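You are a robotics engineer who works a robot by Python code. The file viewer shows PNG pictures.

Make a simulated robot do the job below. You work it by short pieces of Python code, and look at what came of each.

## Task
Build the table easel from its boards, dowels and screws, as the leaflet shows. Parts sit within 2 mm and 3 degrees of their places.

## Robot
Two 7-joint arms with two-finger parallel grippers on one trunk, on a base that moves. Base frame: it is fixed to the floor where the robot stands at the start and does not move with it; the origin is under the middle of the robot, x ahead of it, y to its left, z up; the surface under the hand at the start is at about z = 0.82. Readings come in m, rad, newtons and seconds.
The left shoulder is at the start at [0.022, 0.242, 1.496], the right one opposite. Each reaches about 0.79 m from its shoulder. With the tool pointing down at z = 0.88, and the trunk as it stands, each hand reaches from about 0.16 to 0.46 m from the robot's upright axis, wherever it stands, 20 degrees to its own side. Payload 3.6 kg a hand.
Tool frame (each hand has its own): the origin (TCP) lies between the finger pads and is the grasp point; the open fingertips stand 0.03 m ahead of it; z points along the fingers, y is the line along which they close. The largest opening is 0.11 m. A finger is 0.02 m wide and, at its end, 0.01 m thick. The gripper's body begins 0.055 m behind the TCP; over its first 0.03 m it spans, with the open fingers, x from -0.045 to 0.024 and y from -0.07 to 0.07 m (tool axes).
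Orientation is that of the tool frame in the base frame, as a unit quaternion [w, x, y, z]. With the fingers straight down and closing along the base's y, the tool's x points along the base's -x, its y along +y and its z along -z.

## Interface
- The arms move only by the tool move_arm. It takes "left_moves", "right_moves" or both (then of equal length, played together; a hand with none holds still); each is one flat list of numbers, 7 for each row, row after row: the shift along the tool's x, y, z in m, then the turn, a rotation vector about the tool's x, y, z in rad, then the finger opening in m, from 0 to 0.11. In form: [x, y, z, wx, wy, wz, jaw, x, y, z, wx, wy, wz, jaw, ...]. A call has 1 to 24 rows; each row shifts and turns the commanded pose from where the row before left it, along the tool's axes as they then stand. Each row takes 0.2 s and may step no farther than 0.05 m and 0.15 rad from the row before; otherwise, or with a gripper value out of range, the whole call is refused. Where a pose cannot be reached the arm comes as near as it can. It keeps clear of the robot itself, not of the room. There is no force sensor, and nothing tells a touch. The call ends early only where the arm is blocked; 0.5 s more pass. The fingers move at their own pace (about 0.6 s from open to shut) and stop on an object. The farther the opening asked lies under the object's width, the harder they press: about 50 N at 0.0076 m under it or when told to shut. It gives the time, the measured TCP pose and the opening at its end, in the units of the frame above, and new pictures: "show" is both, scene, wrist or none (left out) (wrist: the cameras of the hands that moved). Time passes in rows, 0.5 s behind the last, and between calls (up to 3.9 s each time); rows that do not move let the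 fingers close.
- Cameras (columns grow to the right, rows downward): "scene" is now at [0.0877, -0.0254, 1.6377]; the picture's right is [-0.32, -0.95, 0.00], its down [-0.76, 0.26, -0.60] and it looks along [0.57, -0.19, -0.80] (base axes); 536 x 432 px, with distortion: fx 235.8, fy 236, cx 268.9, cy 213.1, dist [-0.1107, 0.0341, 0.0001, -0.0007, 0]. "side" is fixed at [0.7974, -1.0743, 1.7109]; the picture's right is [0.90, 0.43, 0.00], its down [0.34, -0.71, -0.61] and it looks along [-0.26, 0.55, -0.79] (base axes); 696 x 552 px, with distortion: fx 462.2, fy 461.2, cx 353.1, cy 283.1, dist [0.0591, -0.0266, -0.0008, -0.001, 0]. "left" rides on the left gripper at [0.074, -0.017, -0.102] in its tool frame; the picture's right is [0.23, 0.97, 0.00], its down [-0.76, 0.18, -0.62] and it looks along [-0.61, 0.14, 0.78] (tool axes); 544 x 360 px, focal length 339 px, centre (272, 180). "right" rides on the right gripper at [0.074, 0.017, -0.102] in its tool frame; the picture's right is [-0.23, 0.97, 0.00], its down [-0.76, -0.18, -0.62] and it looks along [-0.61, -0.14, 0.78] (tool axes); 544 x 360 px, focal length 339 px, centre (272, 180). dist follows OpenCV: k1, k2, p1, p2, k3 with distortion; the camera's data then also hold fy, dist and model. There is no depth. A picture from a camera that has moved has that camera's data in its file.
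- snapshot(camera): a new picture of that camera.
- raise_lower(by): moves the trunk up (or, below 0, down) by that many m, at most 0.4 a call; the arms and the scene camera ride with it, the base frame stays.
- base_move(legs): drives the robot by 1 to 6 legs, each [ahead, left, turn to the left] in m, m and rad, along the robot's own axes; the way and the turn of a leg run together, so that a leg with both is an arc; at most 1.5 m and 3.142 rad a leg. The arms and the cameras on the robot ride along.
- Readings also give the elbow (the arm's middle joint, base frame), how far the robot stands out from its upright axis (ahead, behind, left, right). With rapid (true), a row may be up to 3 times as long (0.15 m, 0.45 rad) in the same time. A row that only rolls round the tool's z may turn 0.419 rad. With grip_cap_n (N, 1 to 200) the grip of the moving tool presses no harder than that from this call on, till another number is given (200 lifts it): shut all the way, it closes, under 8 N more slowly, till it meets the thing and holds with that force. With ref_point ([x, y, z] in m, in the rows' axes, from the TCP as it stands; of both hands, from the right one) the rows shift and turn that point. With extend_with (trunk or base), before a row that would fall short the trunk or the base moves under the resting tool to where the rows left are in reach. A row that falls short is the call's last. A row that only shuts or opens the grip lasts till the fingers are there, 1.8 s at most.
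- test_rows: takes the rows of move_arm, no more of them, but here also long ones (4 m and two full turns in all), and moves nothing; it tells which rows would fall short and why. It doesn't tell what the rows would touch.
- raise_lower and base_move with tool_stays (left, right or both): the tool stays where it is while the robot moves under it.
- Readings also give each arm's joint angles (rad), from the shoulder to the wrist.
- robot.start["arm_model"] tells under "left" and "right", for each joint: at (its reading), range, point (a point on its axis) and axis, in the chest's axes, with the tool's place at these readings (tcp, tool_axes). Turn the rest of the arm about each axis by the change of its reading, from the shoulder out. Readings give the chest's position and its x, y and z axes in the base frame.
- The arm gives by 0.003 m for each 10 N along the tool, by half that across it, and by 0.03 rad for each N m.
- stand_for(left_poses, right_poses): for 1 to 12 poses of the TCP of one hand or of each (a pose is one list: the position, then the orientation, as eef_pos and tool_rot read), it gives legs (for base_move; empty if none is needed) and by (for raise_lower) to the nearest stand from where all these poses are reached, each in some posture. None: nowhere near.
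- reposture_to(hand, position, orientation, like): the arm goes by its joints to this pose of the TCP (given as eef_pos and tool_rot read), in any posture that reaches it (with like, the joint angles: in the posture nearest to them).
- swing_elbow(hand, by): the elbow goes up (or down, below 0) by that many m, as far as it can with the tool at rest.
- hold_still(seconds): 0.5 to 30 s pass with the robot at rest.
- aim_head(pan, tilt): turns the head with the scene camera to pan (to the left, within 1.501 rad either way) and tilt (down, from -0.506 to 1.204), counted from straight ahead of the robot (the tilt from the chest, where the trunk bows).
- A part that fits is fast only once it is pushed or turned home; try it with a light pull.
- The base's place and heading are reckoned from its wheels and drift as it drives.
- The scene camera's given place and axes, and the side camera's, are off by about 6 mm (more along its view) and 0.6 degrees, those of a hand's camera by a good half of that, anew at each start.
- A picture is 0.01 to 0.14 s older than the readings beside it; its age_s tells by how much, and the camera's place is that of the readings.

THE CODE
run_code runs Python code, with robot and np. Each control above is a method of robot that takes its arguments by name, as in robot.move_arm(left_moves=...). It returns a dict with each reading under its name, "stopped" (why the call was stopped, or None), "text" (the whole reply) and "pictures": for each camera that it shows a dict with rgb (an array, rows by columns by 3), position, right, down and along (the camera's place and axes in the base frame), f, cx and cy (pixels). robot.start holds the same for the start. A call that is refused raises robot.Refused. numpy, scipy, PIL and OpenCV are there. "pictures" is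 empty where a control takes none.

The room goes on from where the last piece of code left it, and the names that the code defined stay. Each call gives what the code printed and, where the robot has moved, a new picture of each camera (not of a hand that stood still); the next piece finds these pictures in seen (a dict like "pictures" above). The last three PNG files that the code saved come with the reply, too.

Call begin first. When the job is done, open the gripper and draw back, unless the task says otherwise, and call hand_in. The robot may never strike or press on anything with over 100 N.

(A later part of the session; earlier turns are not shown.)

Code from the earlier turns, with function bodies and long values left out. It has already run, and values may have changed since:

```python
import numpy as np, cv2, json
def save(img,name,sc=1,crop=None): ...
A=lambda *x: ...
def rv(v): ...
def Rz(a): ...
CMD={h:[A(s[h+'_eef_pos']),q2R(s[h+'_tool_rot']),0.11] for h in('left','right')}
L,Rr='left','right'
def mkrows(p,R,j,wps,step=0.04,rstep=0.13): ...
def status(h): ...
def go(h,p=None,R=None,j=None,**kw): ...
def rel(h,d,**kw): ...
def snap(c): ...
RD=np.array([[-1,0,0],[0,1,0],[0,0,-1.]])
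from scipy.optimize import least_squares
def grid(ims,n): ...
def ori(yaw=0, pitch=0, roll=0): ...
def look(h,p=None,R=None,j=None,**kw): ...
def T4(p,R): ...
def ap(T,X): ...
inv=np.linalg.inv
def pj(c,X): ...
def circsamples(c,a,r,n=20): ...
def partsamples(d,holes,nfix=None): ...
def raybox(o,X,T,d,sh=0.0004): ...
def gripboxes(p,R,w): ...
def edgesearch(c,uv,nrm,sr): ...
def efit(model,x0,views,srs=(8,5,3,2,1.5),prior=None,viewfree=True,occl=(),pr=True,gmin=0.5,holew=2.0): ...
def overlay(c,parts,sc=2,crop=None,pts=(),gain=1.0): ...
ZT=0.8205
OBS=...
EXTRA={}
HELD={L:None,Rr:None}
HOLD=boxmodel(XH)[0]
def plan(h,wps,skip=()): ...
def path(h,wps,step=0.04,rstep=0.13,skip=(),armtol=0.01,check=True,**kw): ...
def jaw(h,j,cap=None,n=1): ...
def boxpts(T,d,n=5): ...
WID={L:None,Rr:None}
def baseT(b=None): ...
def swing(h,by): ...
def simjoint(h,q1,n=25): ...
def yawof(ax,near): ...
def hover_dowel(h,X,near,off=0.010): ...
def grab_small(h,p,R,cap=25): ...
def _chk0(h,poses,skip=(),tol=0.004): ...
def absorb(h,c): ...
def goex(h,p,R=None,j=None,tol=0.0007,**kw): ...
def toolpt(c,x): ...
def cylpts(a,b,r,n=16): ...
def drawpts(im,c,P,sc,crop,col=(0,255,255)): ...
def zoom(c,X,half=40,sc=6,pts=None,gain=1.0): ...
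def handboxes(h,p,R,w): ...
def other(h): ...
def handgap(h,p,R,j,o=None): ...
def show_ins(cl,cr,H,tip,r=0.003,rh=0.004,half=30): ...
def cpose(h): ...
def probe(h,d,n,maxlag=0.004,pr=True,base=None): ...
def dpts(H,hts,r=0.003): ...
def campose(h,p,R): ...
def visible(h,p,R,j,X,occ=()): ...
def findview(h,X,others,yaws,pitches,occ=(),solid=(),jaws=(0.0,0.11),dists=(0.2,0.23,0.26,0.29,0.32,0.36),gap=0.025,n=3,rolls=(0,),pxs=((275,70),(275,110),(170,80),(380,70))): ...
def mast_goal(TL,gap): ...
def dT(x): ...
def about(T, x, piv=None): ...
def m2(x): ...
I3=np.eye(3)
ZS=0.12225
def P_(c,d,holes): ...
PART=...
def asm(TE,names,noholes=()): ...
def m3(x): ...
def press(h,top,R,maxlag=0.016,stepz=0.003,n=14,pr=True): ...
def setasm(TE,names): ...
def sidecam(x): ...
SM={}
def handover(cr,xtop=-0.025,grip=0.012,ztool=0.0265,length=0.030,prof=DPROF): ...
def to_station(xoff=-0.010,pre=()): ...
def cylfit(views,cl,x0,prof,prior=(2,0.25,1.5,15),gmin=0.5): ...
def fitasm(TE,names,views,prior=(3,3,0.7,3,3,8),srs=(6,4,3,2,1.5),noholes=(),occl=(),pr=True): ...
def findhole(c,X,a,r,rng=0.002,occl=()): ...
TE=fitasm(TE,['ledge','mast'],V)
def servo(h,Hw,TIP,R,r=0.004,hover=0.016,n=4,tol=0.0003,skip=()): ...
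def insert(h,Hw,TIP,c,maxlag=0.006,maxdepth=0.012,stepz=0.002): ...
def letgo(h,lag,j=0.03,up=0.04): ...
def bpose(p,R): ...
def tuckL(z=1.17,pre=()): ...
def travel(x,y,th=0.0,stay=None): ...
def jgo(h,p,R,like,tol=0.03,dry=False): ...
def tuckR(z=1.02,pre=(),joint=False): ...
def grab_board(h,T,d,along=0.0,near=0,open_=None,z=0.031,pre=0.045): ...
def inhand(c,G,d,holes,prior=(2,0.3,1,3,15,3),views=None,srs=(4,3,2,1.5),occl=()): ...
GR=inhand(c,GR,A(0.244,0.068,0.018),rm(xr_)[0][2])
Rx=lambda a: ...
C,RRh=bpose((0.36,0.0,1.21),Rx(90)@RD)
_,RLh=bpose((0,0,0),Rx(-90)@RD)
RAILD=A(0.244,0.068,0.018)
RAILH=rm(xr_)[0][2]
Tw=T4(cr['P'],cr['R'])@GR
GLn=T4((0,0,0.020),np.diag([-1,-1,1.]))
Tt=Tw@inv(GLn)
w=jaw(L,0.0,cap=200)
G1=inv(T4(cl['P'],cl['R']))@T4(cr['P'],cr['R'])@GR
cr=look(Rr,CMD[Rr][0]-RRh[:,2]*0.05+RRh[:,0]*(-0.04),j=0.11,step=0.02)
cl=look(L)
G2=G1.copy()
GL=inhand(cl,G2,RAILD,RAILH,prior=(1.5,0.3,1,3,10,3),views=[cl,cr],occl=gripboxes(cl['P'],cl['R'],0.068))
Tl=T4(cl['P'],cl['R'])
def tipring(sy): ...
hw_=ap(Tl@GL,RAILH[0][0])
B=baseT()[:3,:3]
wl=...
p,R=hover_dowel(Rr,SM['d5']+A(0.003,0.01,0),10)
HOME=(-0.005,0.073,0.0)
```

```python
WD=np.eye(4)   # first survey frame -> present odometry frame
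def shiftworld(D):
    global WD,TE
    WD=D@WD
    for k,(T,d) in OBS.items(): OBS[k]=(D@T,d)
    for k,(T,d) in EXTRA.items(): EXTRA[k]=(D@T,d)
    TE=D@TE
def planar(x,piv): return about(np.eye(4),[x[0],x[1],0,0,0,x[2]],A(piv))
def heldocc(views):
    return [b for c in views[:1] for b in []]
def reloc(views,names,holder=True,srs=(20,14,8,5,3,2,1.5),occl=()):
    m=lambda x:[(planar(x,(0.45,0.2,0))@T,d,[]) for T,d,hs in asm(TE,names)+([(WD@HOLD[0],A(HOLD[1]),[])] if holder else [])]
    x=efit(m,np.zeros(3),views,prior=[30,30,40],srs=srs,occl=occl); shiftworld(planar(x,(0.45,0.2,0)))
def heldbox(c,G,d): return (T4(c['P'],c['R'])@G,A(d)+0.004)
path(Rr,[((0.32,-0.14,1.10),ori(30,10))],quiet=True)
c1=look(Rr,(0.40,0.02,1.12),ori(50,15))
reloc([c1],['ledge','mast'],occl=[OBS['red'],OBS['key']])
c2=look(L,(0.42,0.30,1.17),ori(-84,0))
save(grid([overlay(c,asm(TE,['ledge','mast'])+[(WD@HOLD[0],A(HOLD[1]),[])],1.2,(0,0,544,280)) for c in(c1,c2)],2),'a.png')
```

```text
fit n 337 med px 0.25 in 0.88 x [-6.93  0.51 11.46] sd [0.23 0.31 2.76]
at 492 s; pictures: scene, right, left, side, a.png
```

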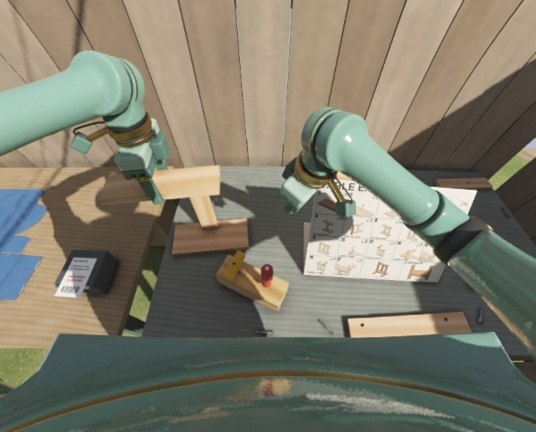

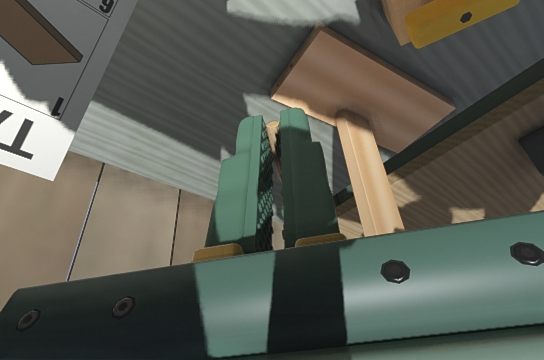

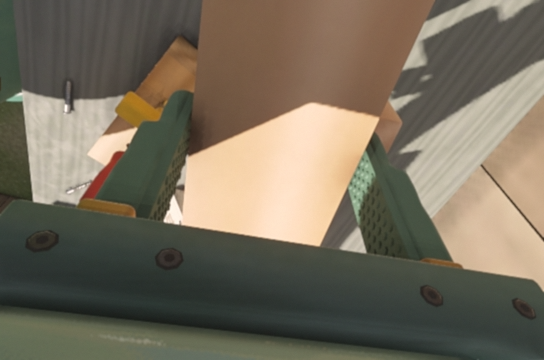

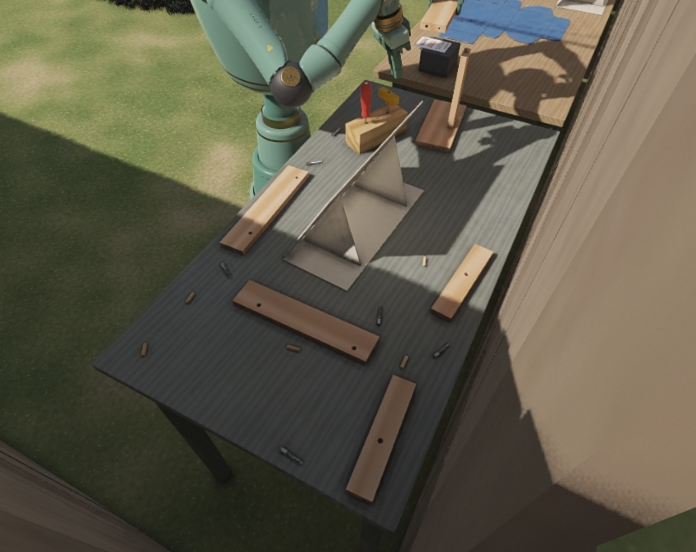

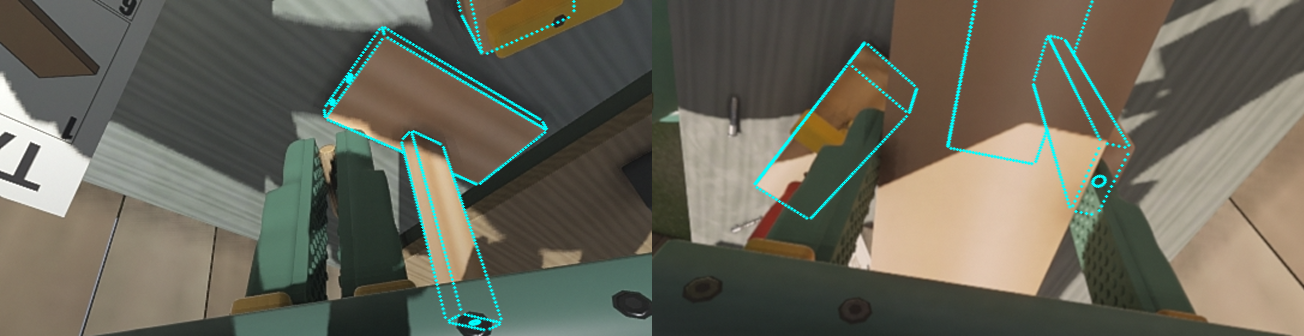

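```python
V=[c1,look(Rr,(0.42,0.08,1.06),ori(60,22))]
cA=look(L,(0.37,0.31,1.15),ori(-84,-0)); cB=look(L,(0.585,0.30,1.17),ori(-84,0))
V+=[cA,cB]
for c in V: c['occ']=[heldbox(c,GL,RAILD)] if c['h']==L else []
_es=edgesearch
def efit(model,x0,views,srs=(8,5,3,2,1.5),prior=None,viewfree=True,occl=(),pr=True,gmin=0.5,holew=2.0):
    x0=A(x0); x=np.array(x0,float); nx=len(x); nv=len(views); y=np.zeros(6*nv if viewfree and nv>1 else 0)
    M0=model(x); SS=[partsamples(d,hs,[max(4,int(di/0.004)) for di in d]) for T,d,hs in M0]
    rigid=all(np.allclose(a[1],b[1]) for a,b in zip(M0,model(x+1)))and all(len(a[2])==0 or np.allclose(np.concatenate([np.r_[h[0],h[2]] for h in a[2]]),np.concatenate([np.r_[h[0],h[2]] for h in b[2]])) for a,b in zip(M0,model(x+1)))
    nf=[[max(4,int(di/0.004)) for di in d] for T,d,hs in M0]
    def world(x,only=False):
        out=[[],[],[],[],[]]
        for (T,d,hs),n,S in zip(model(x),nf,SS):
            if not rigid: S=partsamples(d,hs,n)
            out[0].append(ap(T,S[0]))
            if only: continue
            for i in(1,2,3): out[i].append(S[i]@T[:3,:3].T)
            out[4].append(S[4])
        return np.concatenate(out[0]) if only else [np.concatenate(o) for o in out]
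    def vpj(k,X,y):
        c=views[k]
        if len(y):
            e=y[6*k:6*k+6]*1e-3; X=(X-c['P']-e[:3])@rv(e[3:])+c['P']
        return pj(c,X)
    for sr in srs:
        P,Tn,N1,N2,kind=world(x); O=[]; MB=[(T,d) for T,d,hs in model(x)]
        inside=np.zeros(len(P),bool)
        for k,c in enumerate(views):
            V=c['position']-P; V/=np.linalg.norm(V,axis=1)[:,None]; d1,d2=(V*N1).sum(1),(V*N2).sum(1)
            ok=(np.maximum(d1,d2)>0.12)&(((P-c['position'])@c['along'])>0.03)
            for T,d in MB+list(occl)+list(c.get('occ',[]))+(gripboxes(c['P'],c['R'],c['w']) if 'P' in c else []): ok&=~raybox(c['position'],P,T,d)
            uv=vpj(k,P,y); H,W=c['rgb'].shape[:2]; ok&=(uv[:,0]>3)&(uv[:,0]<W-4)&(uv[:,1]>3)&(uv[:,1]<H-4)
            idx=np.where(ok)[0]
            if len(idx)==0: O.append((idx,np.zeros((0,2)),np.zeros((0,2)),np.zeros(0))); continue
            tg=vpj(k,P[idx]+Tn[idx]*1e-4,y)-uv[idx]; tg/=np.linalg.norm(tg,axis=1)[:,None]; nrm=np.c_[-tg[:,1],tg[:,0]]
            off,g=edgesearch(c,uv[idx],nrm,sr); w=np.clip(g/1.5,0,1)*(g>gmin)*np.where(kind[idx]>0,holew if sr<=3 else 0.3,1)
            w*=np.where((kind[idx]==0)&(np.minimum(d1,d2)[idx]>-0.02)&(np.minimum(d1,d2)[idx]<0.12),0.3,1)
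            O.append((idx,uv[idx]+off[:,None]*nrm,nrm,w))
        def res(z,raw=False):
            P=world(z[:nx],True); out=[]
            for k,(idx,q,nrm,w) in enumerate(O):
                if len(idx): 
                    e=((vpj(k,P[idx],z[nx:])-q)*nrm).sum(1); out.append(e[w>0] if raw else e*w)
            if raw: return np.concatenate(out)
            e=np.concatenate(out); sc=max(0.35,sr/5); e=np.sign(e)*sc*np.sqrt(np.log1p((e/sc)**2))
            pri=(z[:nx]-x0)/(A(prior) if prior is not None else 100.)
            return np.r_[e*efit.k,pri,z[nx:]/np.tile([.45,.45,.45,1.4,1.4,1.4],len(y)//6)]
        o=least_squares(res,np.r_[x,y],max_nfev=15); x,y=o.x[:nx],o.x[nx:]
    e=res(o.x,True); efit.O=O; efit.y=y; efit.sd=np.sqrt(np.diag(inv(o.jac.T@o.jac)))[:nx]; efit.inl=(abs(e)<0.6).mean()
    if pr: print('fit n',len(e),'med px',np.median(abs(e)).round(2),'in',efit.inl.round(2),'x',x.round(2),'sd',efit.sd.round(2))
    return x
efit.k=1.2
def m4(x):
    T=about(TE,np.r_[x[0:3],0,0,x[3]]); return asm(T,['ledge'])+asm(about(T,np.r_[0,0,0,x[4:7]],ap(T,(0,0,-0.11325))),['mast'],['mast'])
x=efit(m4,[0,0,0,0,0,0,-10],V,prior=[2,2,.5,10,5,5,15],srs=(4,3,2,1.5),occl=[OBS['red'],OBS['key']])
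Ht=ap(m4(x)[1][0],(0,0,0.11325)); TE=about(TE,np.r_[x[0:2],0,0,0,x[3]]); print(Ht,ap(TE,(0,0,0.11325)))
save(grid([overlay(c,m4(x),1.2,(0,0,544,280)) for c in V[1:]],2),'a.png')
```

```text
fit n 773 med px 0.16 in 0.94 x [  1.57   1.51  -0.12   0.34   0.99   0.23 -18.23] sd [0.36 0.34 0.33 1.4  1.68 1.27 5.4 ]
[0.5105 0.2679 1.0651] [0.5105 0.2681 1.0652]
at 497 s; pictures: scene, right, left, side, a.png
```

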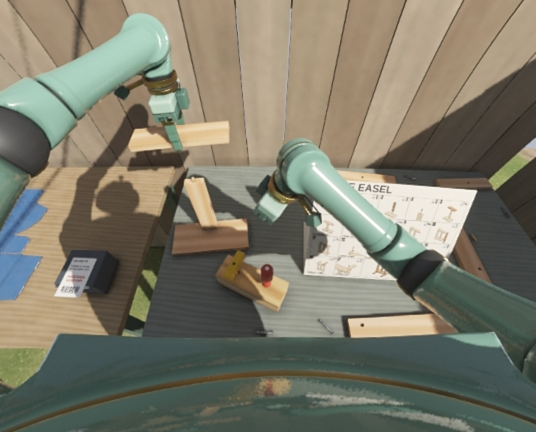

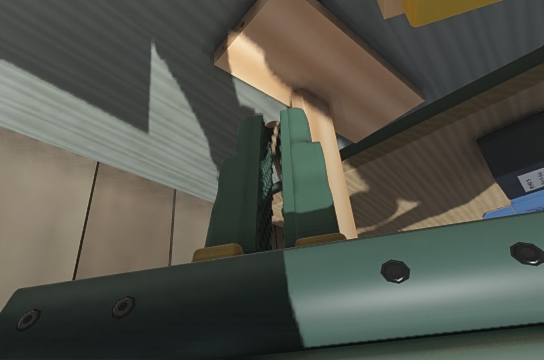

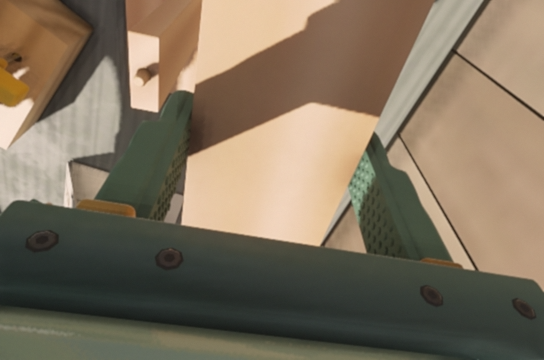

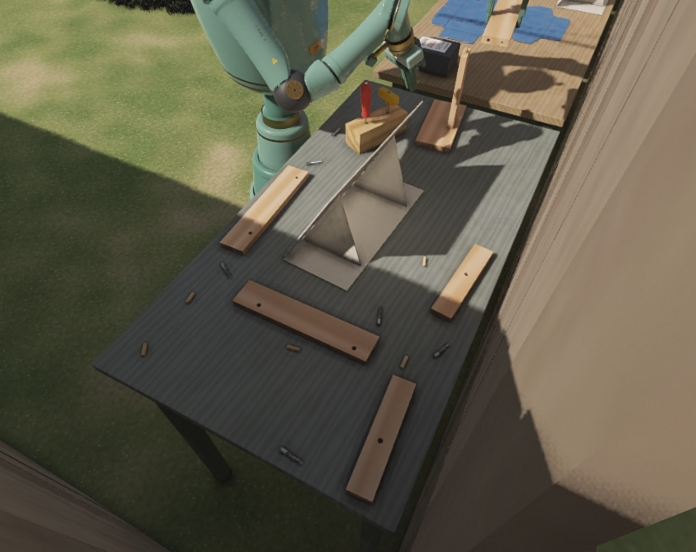

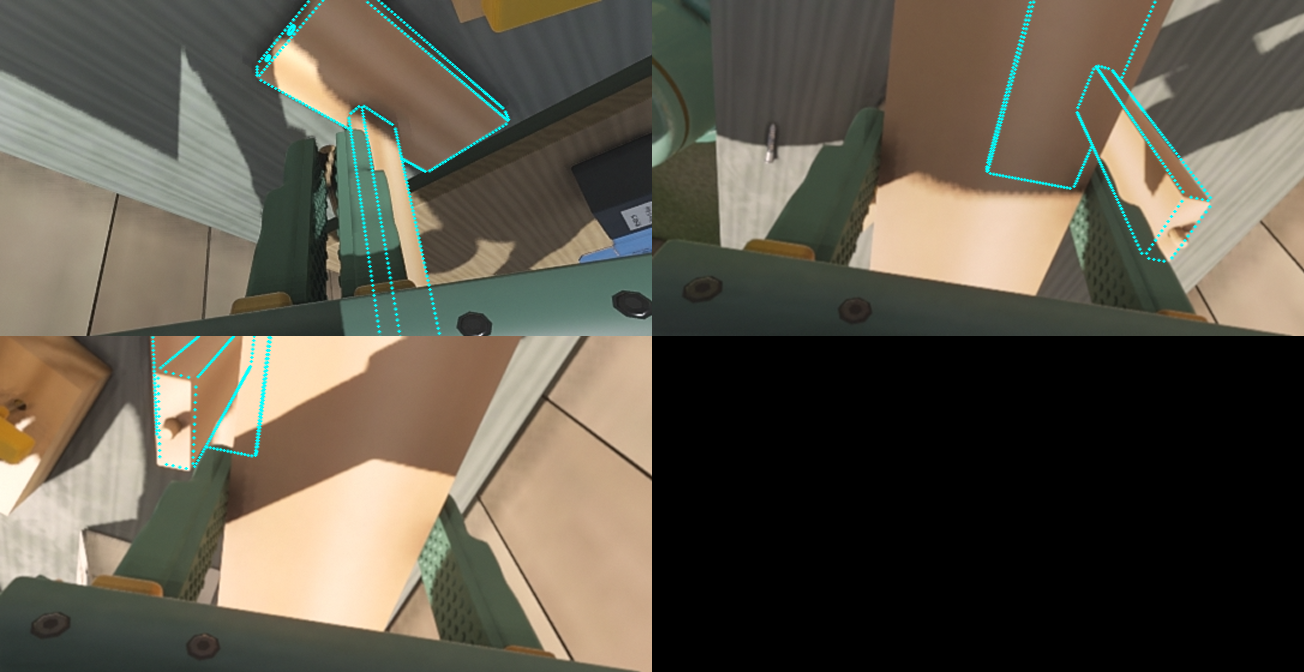

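```python
FL=T4((0,0,0),np.diag([1,-1,-1.])); GLr=GL@FL   # rail (easel axes) in the left tool
setasm(TE,['ledge','mast']); EXTRA['dowel']=(T4(Ht,I3),A(0.01,0.01,0.026))
Tt=T4((0,0,0.018),I3)@TE@PART['rail'][0]@inv(GLr)
Xv=np.array([Ht+A(dx,dy,z) for dx in(-0.01,0.01) for dy in(-0.025,0.025) for z in(-0.02,0.012)])
railbox=(T4((0,0,0.018),I3)@TE@PART['rail'][0],PART['rail'][1])
CMD[Rr][2]=0.0
vw=findview(Rr,Xv,[(Tt[:3,3],Tt[:3,:3],0.068)],(30,40,50,60,70),(55,65,75,85),solid=[railbox,(T4((0,0,-0.02),I3)@railbox[0],railbox[1])],occ=[railbox],jaws=(0.006,),gap=0.02,pxs=((275,55),(170,90),(380,80),(380,130)))
```

```text
[0.3892 0.2754 1.0725] 0.006 (30, 85, 0, (170, 90), 0.23, np.float64(0.029), 0.063)
[0.495  0.1589 1.0207] 0.006 (50, 85, 0, (380, 130), 0.23, np.float64(0.028), 0.029)
[0.3962 0.2362 1.0899] 0.006 (50, 75, 0, (170, 90), 0.23, np.float64(0.027), 0.06)
at 497 s; pictures: none, as the robot has not moved
```

```python
po,Ro,jo=vw[2]
cl=goex(L,Tt[:3,3]+A(0,0,0.0),Tt[:3,:3],step=0.02)
wps=[((0.37,0.08,1.13),ori(55,50)),(po+A(-0.03,-0.06,0.03),Ro),(po,Ro)]
plan(Rr,wps); path(Rr,wps)
cr=look(Rr); cl=look(L)
def relfit(cl,views,TEfix,fixed,G,part,piv,prior=(1.5,1.5,1,1.0,1.0,0.7,3,3,3),noholes=('mast',),srs=(3,2,1.5)):
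    Tp=T4(cl['P'],cl['R'])@G
    def m(x):
        S=T4(x[:3]*1e-3,I3); return asm(S@TEfix,fixed,noholes)+[(S@about(Tp,x[3:9],piv),PART[part][1],PART[part][2])]
    x=efit(m,np.zeros(9),views,prior=prior,srs=srs,occl=handboxes(L,cl['P'],cl['R'],cl['w']))
    return m(x),about(Tp,x[3:9],piv)
TEm=about(TE,[0,0,0,0,0,-17])
M,Tp=relfit(cl,[cr],TEm,['mast'],GLr,'rail',Ht)
print('hole - dowel mm',(ap(Tp,PART['rail'][2][4][0])-Ht)*1e3)
save(overlay(cr,M,3,(0,0,330,200),gain=1.4),'a.png')
```

```text
hand {'red': 0.012} arm {} q [ 0.26 -0.07 -0.91  1.77  0.18 -0.76  0.35] True | every row is in reach
right t 502.6 p [0.396  0.2353 1.0897] err mm [-0.2149 -0.8862 -0.1983] rot deg [ 0.1  -0.13  0.32] w 0.0059 q [ 0.26 -0.06 -0.91  1.78  0.19 -0.75  0.34]
fit n 221 med px 0.09 in 0.94 x [ 0.08  0.47 -0.23 -0.07 -0.43  0.33 -5.95 -1.89 -1.97] sd [0.85 0.38 0.16 0.77 0.52 0.18 0.88 1.46 2.52]
hole - dowel mm [-0.3951  0.1196 18.8877]
at 504 s; pictures: scene, right, left, side, a.png
```

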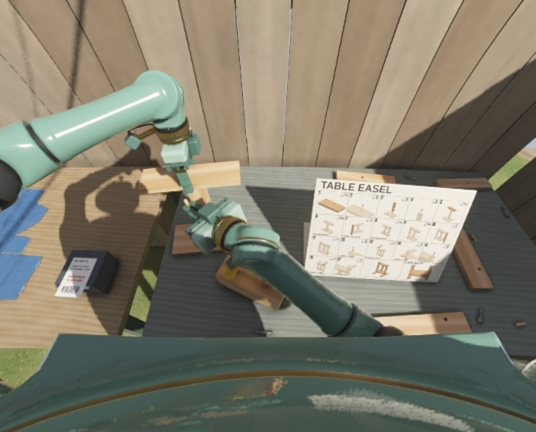

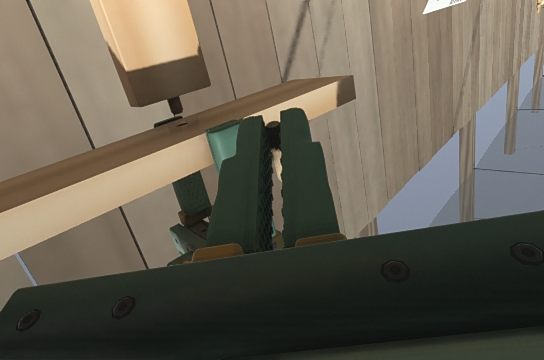

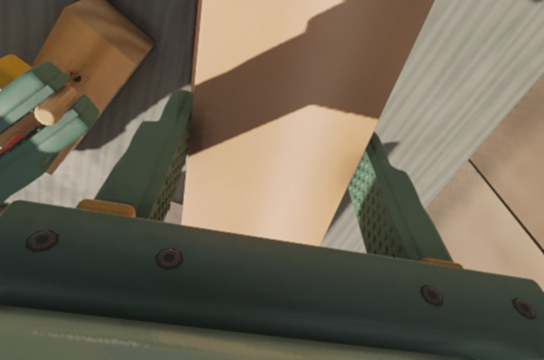

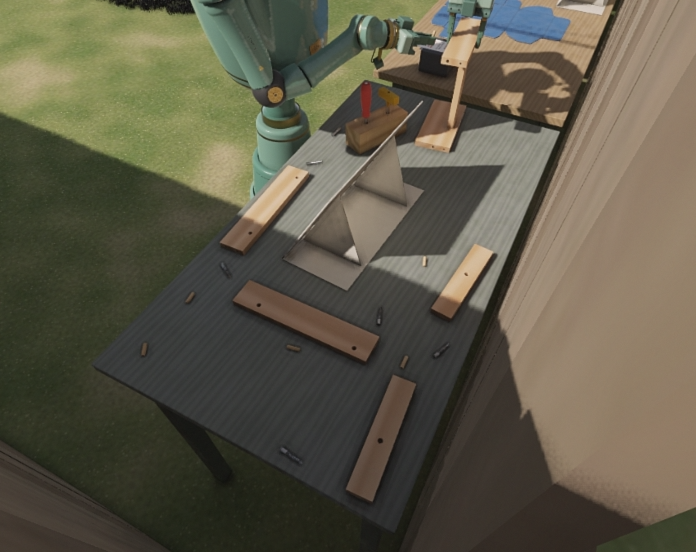

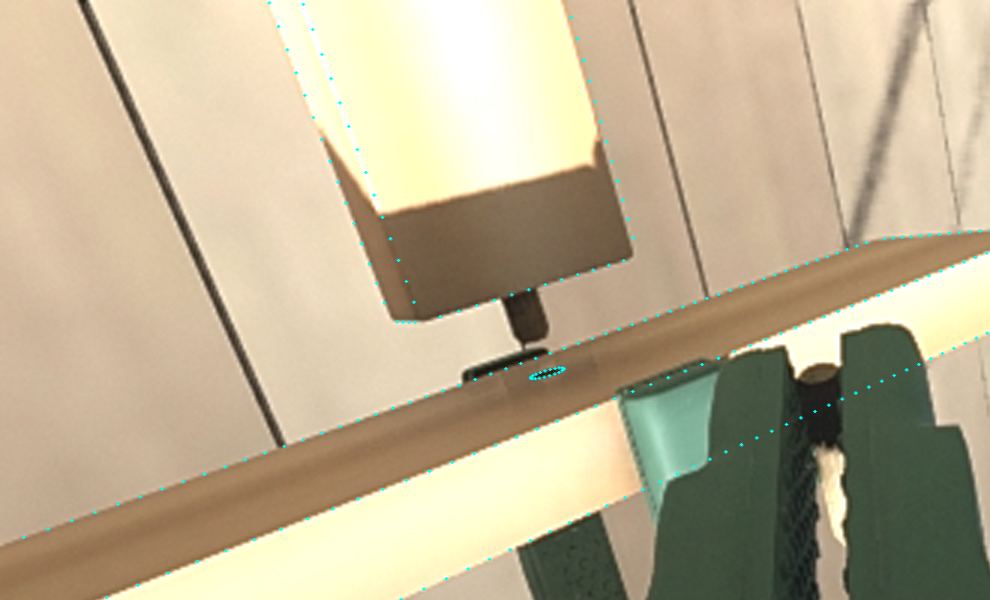

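```python
rel(L,(0.0003,0,0),quiet=True,skip=('mast','dowel'))
HOLEt=ap(GLr,PART['rail'][2][4][0])
c=cpose(L)
dep,lag,c=insert(L,Ht+A(0,0,0.0117),HOLEt,c,maxlag=0.0085,maxdepth=0.013)
status(L)
cr=look(Rr); save(overlay(cr,[],3,(0,0,330,200),gain=1.4),'a.png')
```

```text
(depth, lag) mm [(0.8, -0.9), (1.7, 0.3), (2.1, 1.9), (4.5, 1.4), (5.3, 2.7), (6.7, 3.3), (7.6, 4.3), (8.7, 5.3), (9.4, 6.5), (9.3, 8.7)] side [-0.5 -0.2]
left t 509.6 p [0.4983 0.2686 1.0954] err mm [-1.1831 -0.3828  9.3546] rot deg [ 0.28 -0.09 -0.33] w 0.0675 q [ 1.35  0.62 -1.4   1.51  1.97 -1.91  0.03]
at 510 s; pictures: scene, left, side, a.png
```

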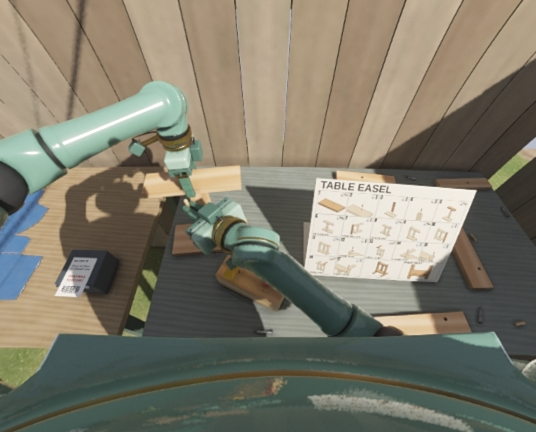

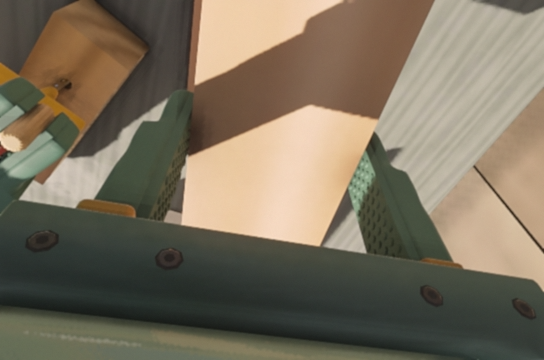

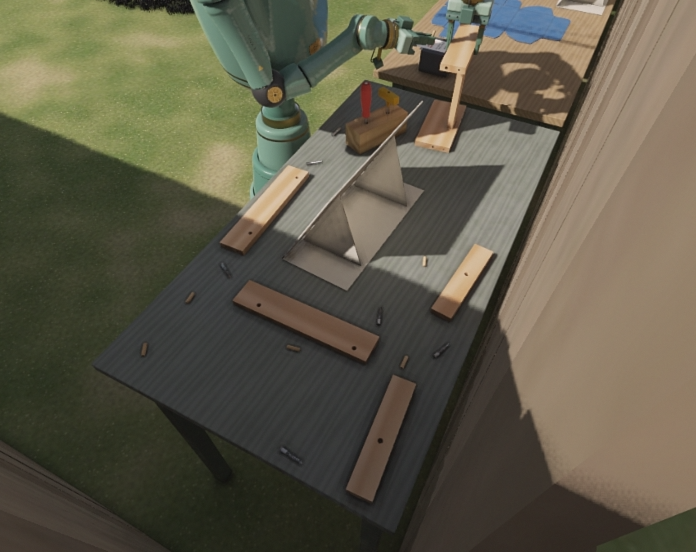

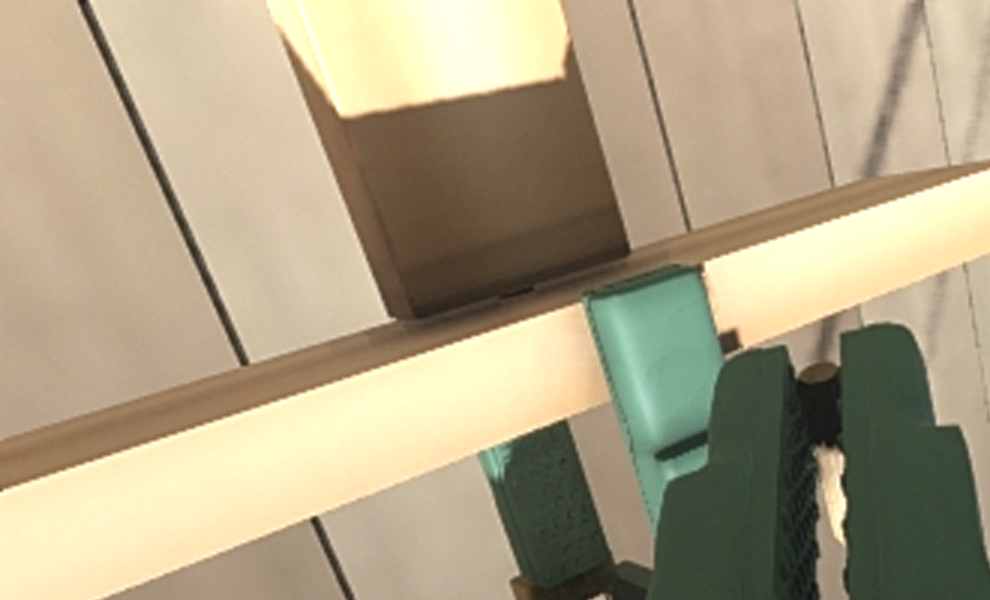

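```python
letgo(L,lag,j=0.09,up=0.05)
setasm(TE,['ledge','mast','rail']); del EXTRA['dowel']
path(Rr,[(po+A(-0.03,-0.08,0.04),Ro),((0.36,0.02,1.13),ori(50,35))],quiet=True)
V=[look(L,(0.44,0.28,1.20),ori(7,-5),0.11),look(L,(0.50,0.33,1.20),ori(-75,-10)),look(L,(0.46,0.27,1.22),ori(-30,-10)),look(Rr,(0.40,0.03,1.15),ori(50,22))]
def m5(x):
    T=about(TE,np.r_[x[0:3],0,0,x[3]]); Tm=about(T,np.r_[0,0,0,x[4:7]],ap(T,(0,0,-0.11325))); Tr=about(about(Tm,[0,0,0,0,0,-x[6]]),np.r_[0,0,x[7:11]],ap(Tm,(0,0,0.11325)))
    return asm(T,['ledge'])+asm(Tm,['mast'],['mast'])+asm(Tr,['rail'])
x5=efit(m5,[0,0,0,0,0,0,-15,2.4,0,0,0],V,prior=[2,2,.5,10,4,4,15,2,10,10,20],srs=(4,3,2,1.5),occl=[OBS['red'],OBS['key']])
save(grid([overlay(c,m5(x5),1.2,(0,0,544,280)) for c in V],2),'a.png')
```

```text
fit n 1055 med px 0.18 in 0.89 x [ -0.08  -0.22   1.03  -3.66  -0.33   1.41 -18.04   1.56   3.1  -11.54  -0.16] sd [0.36 0.35 0.34 1.42 1.12 1.   7.41 0.35 2.74 6.52 1.93]
at 525 s; pictures: scene, right, left, side, a.png
```

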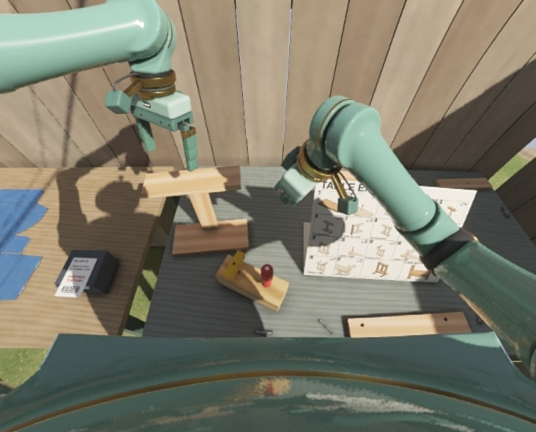

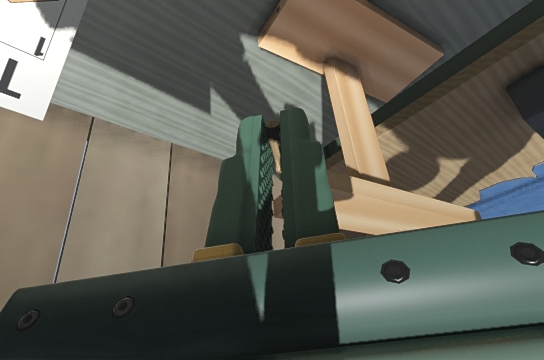

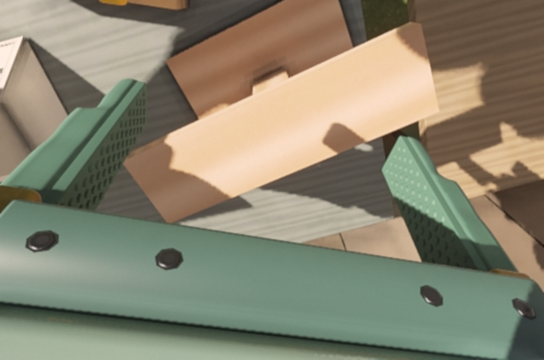

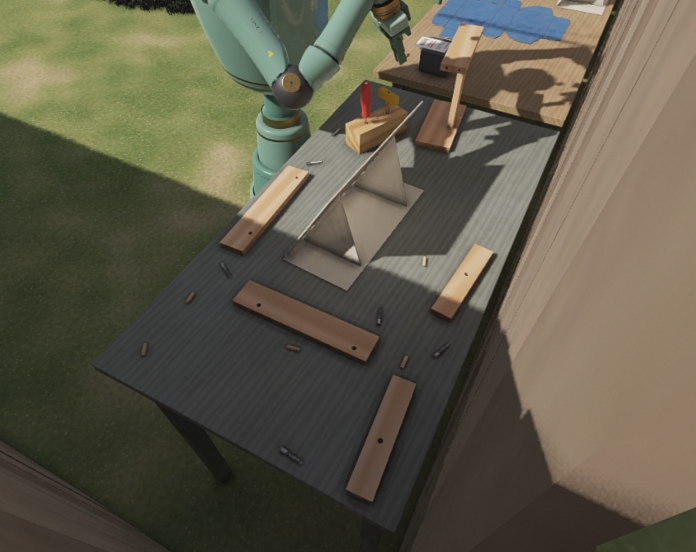

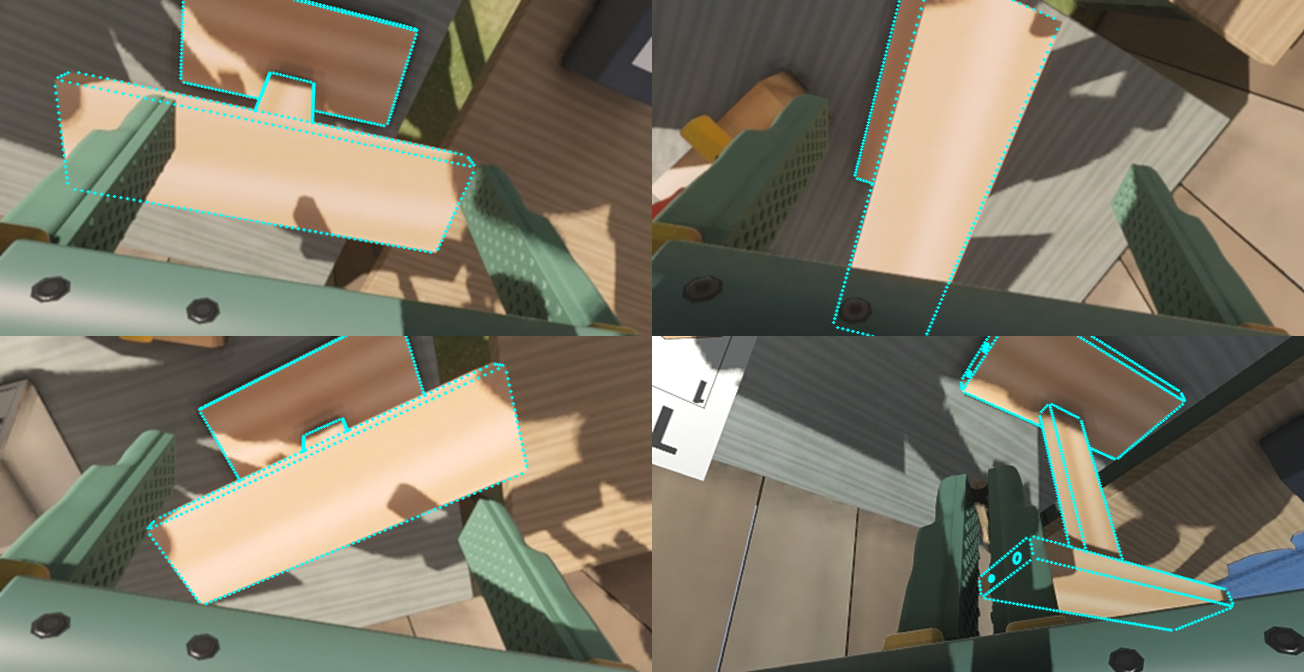

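```python
TE=about(TE,np.r_[x5[0:2],0,0,0,x5[3]])
top=ap(TE,(0,0,ZS+0.009))+A(0,0,0.002)
go(L,top+A(0,0,0.07),ori(-30,0),0.0,quiet=True)
zf=press(L,top,ori(-30,0),maxlag=0.018,stepz=0.003); print('top z',zf,'expected',ZT+0.2625)
V=[look(L,(0.44,0.28,1.20),ori(7,-5),0.11),look(L,(0.46,0.27,1.22),ori(-30,-10)),look(Rr)]
x5=efit(m5,[0,0,0,0,0,0,-15,0,0,0,0],V,prior=[2,2,.5,10,4,4,15,2,10,10,20],srs=(4,3,2,1.5),occl=[OBS['red'],OBS['key']])
go(L,(0.46,0.32,1.22),ori(-30,-10),quiet=True)
path(Rr,[((0.37,0.08,1.14),ori(55,50)),(po+A(-0.03,-0.06,0.03),Ro),(po+A(0,0,-0.012),Ro)],quiet=True)
cr=look(Rr); save(overlay(cr,[],3,(0,0,330,200),gain=1.4),'a.png')
```

```text
(sink, lag) mm [(1.5, -1.7), (0.4, 0.2), (0.4, 3.2), (0.3, 6.1), (-2.0, 6.8), (-1.9, 9.8), (-2.0, 12.8), (-2.0, 15.7), (-2.3, 18.5)] side [ 0.1 -0.6]
top z 1.0829444496730392 expected 1.083
fit n 894 med px 0.18 in 0.9 x [ -0.62  -0.36   0.64   0.65  -0.82   0.9  -17.41   0.42   9.07 -10.67   3.8 ] sd [0.42 0.39 0.36 1.7  1.27 1.26 7.56 0.4  3.49 6.71 2.58]
at 543 s; pictures: scene, right, left, side, a.png
```

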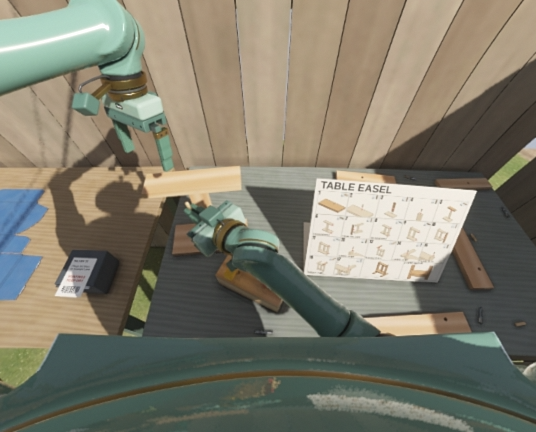

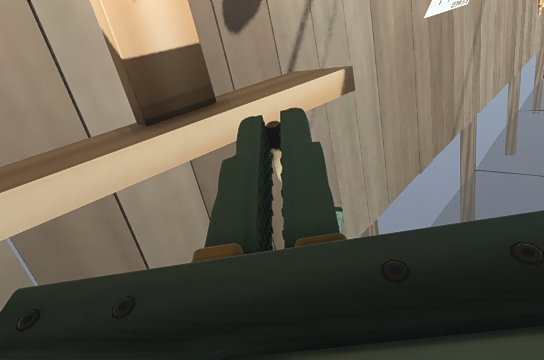

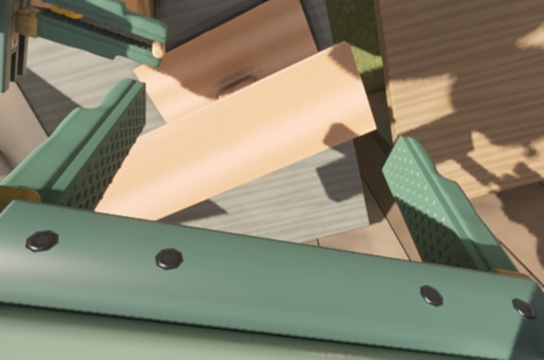

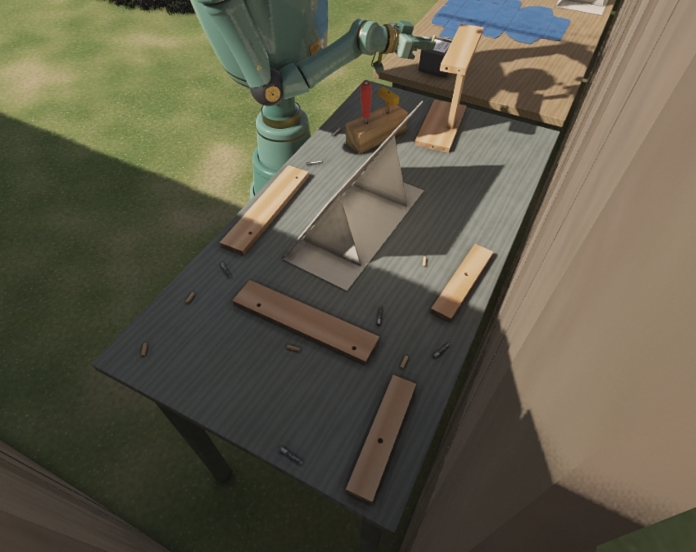

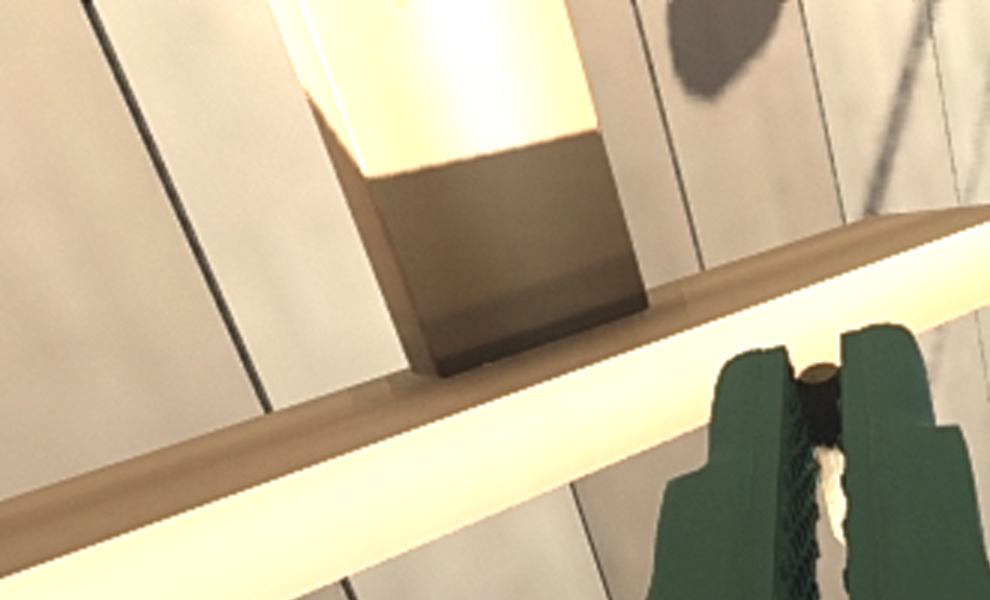

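```python
path(Rr,[(po+A(-0.03,-0.08,0.04),Ro),((0.36,0.0,1.14),ori(50,40)),((0.32,-0.22,1.08),ori(30,15))])
def cfg(x,y,z,yaw,phi): return T4((x,y,z),Rz(np.radians(yaw-90))@rv([0,np.radians(phi),0]))
def masttool(camdir,zoff=0.0,depth=0.015):
    # tool in easel axes: z along +Y (from the front), camera toward camdir*Z
    xx=A(0,0,camdir); zz=A(0,1,0); return T4((0,-depth,zoff),np.array([xx,np.cross(zz,xx),zz]).T)
def asmpts(names): return np.vstack([boxpts(PART[n][0],PART[n][1],2) for n in names]+[ap(PART[n][0],partsamples(PART[n][1],[],[5,3,5])[0]) for n in names])
NAMES=['ledge','mast','rail']; setasm(TE,NAMES)
GT=masttool(1,0.003); Tg=about(TE,[0,0,0,0,0,-17])@GT; pg,Rg=Tg[:3,3],Tg[:3,:3]
wps=[((0.40,0.31,1.17),ori(-100,-5),0.075),((0.38,0.31,1.12),ori(-165,-35)),((0.42,0.30,1.02),ori(-175,-80)),(pg-Rg[:,2]*0.05+A(0,0,0.015),Rg),(pg,Rg)]
plan(L,wps)
```

```text
right t 546.2 p [ 0.3219 -0.2222  1.0805] err mm [ 1.9 -2.2  0.5] rot deg [ 0.13 -0.08  0.3 ] w 0.0059 q [ 0.08  0.97 -0.18  2.41  1.68 -2.06  0.97]
hand {'holder': 0.026, 'key': 0.017, 'mast': 0.012, 'rail': 0.026} arm {'holder': 0.02, 'key': 0.011} q [ 0.67  0.55 -1.61  1.43 -0.56 -1.54 -0.52] True | every row is in reach
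at 546 s; pictures: scene, right, side
```

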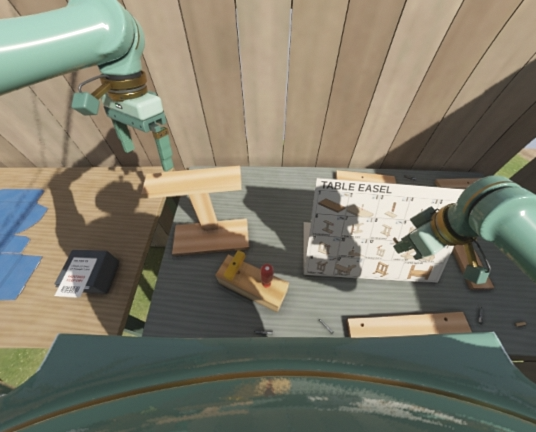

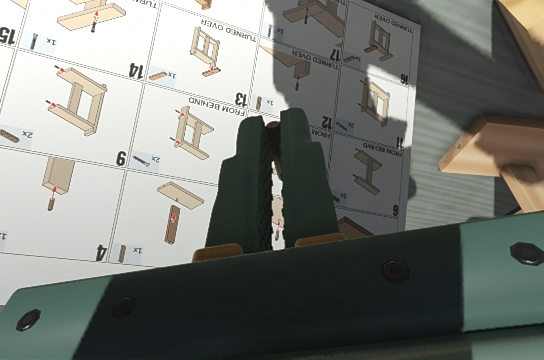

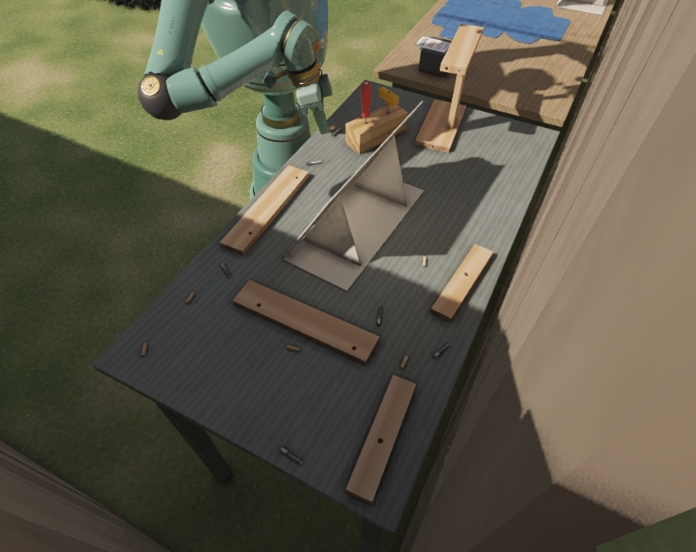

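```python
path(L,wps[:-1],quiet=True)
c=goex(L,pg-Rg[:,2]*0.03,Rg,step=0.02); c=look(L,CMD[L][0]+Rg[:,2]*0.03,step=0.015)
w=jaw(L,0.0,cap=200); WID[L]=w; c=look(L); print(w)
GE=inv(T4(c['P'],c['R']))@TE; print(GE)
setasm(TE,[]); HELD[L]=ap(GE,asmpts(NAMES))
c=look(L,CMD[L][0]+A(0,0,0.02),step=0.007); status(L)
sd=snap('side'); save(np.hstack([seen['side']['rgb'][10:170,390:510],sd['rgb'][10:170,390:510]]),'a.png',4)
```

```text
0.0496
[[ 0.0023 -0.0043  1.     -0.0026]
 [ 0.9999 -0.0112 -0.0023 -0.    ]
 [ 0.0112  0.9999  0.0042  0.0152]
 [ 0.      0.      0.      1.    ]]
left t 560.4 p [0.4964 0.2652 0.9742] err mm [ 0.7719 -1.2043 -0.7348] rot deg [0.14 0.08 0.31] w 0.0496 q [ 0.68  0.59 -1.6   1.52 -0.52 -1.56 -0.57]
at 560 s; pictures: scene, left, side, a.png
```

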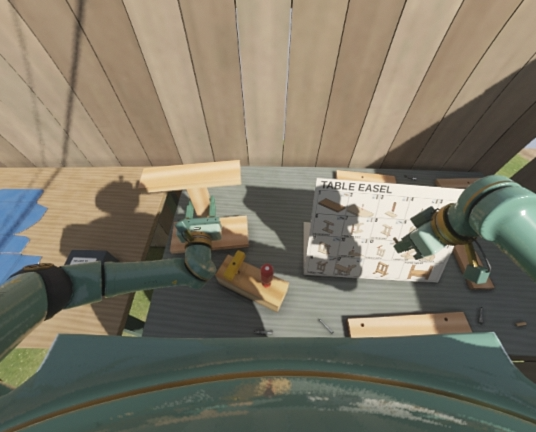

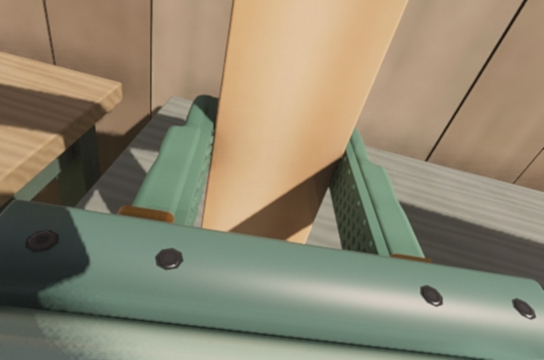

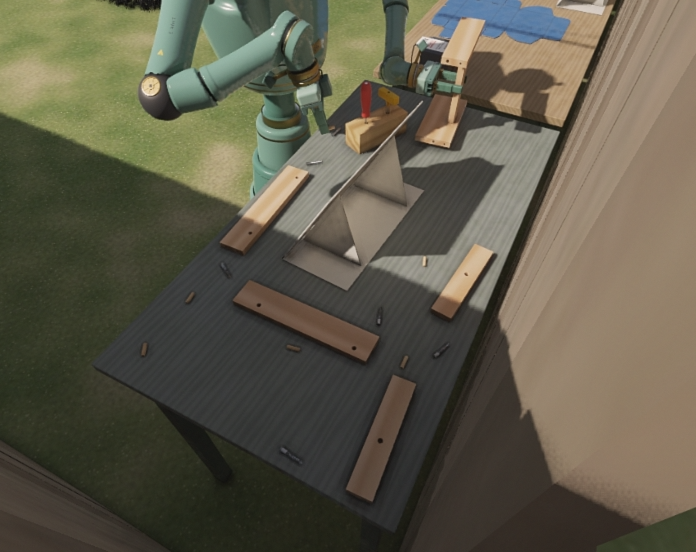

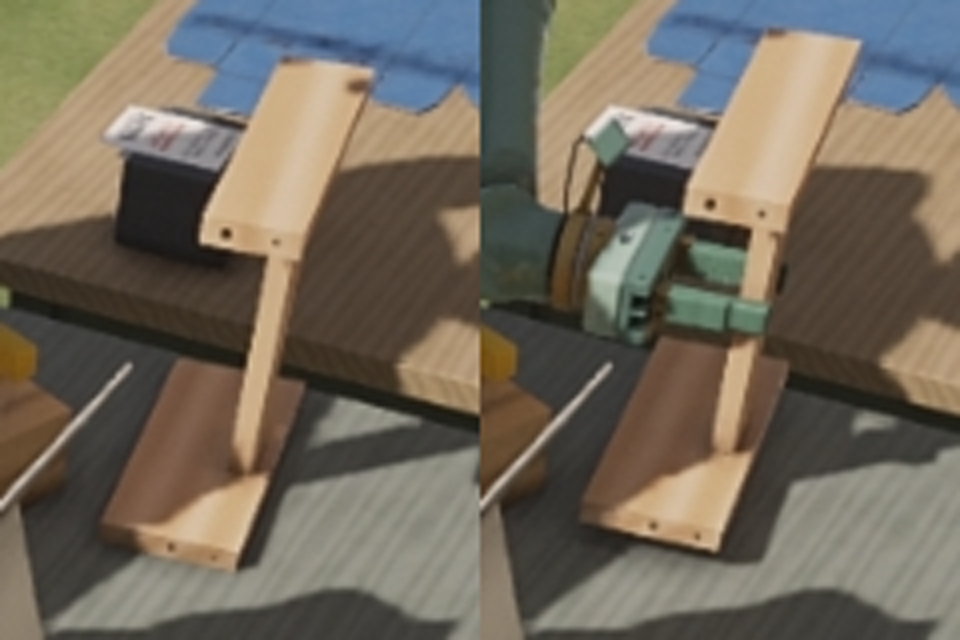

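```python
def e2t(Ts): return [((T@inv(GE))[:3,3],(T@inv(GE))[:3,:3]) for T in Ts]
def heldmin(wps):
    _,poses=mkrows(*CMD[L],wps,0.01,0.05); return min((p+HELD[L]@R.T)[:,2].min() for p,R,j in poses)-ZT
Ts=[cfg(0.52,0.265,1.03,3,0),cfg(0.545,0.26,1.03,-10,0),cfg(0.545,0.26,1.03,-10,90),cfg(0.545,0.255,ZT+0.122+0.01,-10,90)]
wps=e2t(Ts); plan(L,wps); print(heldmin(wps)); plan(L,wps+e2t([cfg(0.545,0.255,ZT+0.122,-10,90)]))
```

```text
hand {} arm {'holder': 0.046, 'key': 0.025} q [ 1.01  0.52 -2.11  1.33 -0.54 -1.43 -1.79] True | every row is in reach
0.010000000000000009
hand {} arm {'holder': 0.04, 'key': 0.025} q [ 0.98  0.5  -2.11  1.27 -0.55 -1.43 -1.76] True | every row is in reach
at 560 s; pictures: scene, side
```

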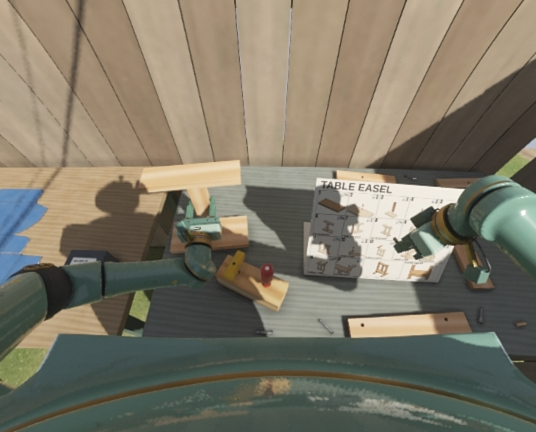

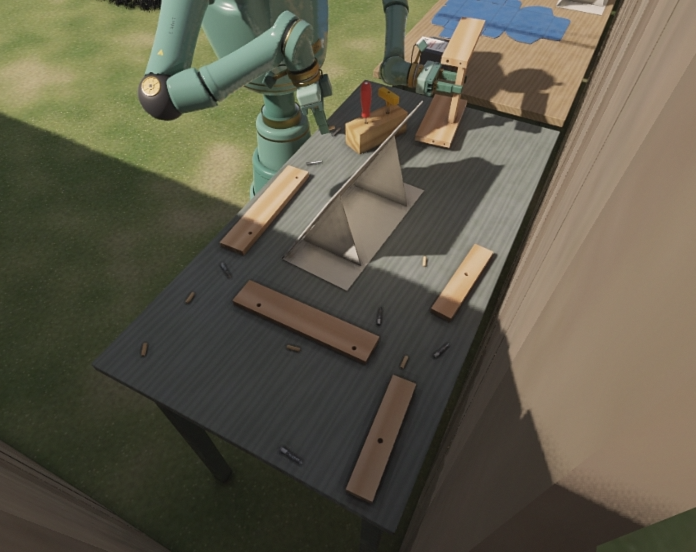

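```python
def setdown(maxlag=0.0012,n=8):
    c=cpose(L); e0=c['P']-CMD[L][0]; log=[]
    for i in range(n):
        go(L,CMD[L][0]-A(0,0,0.0015),step=0.002,quiet=True,check=False,show='wrist'); c=cpose(L); e=c['P']-CMD[L][0]-e0
        log.append((round(float((toolpt(c,(0,0,0))+HELD[L]@c['R'].T)[:,2].min()-ZT)*1e3,1),round(float(e[2])*1e3,1)))
        if e[2]>maxlag and log[-1][0]<2.5: break
    print('(height, lag) mm',log); status(L); return c
Ts=[cfg(0.52,0.265,1.03,3,0),cfg(0.545,0.255,1.03,-10,0),cfg(0.545,0.255,1.03,-10,90),cfg(0.545,0.247,ZT+0.122+0.005,-10,90)]
path(L,e2t(Ts),step=0.015,rstep=0.07)
c=setdown()
sd=snap('side'); save(sd['rgb'][10:190,380:540],'a.png',4)
```

```text
left t 568.9 p [0.5314 0.2388 0.9577] err mm [ 1.8137 -8.3338 10.05  ] rot deg [ 3.67 -1.88 -0.12] w 0.05 q [ 1.    0.49 -2.1   1.31 -0.52 -1.45 -1.86]
(height, lag) mm [(3.3, -0.2), (2.6, 0.8), (2.5, 2.1), (2.5, 3.5), (2.6, 5.1), (2.3, 5.9)]
left t 571.3 p [0.5328 0.2403 0.9547] err mm [ 3.2137 -6.8338 16.05  ] rot deg [ 3.68 -2.4  -0.06] w 0.05 q [ 0.99  0.48 -2.09  1.28 -0.54 -1.45 -1.85]
at 571 s; pictures: scene, right, left, side, a.png
```

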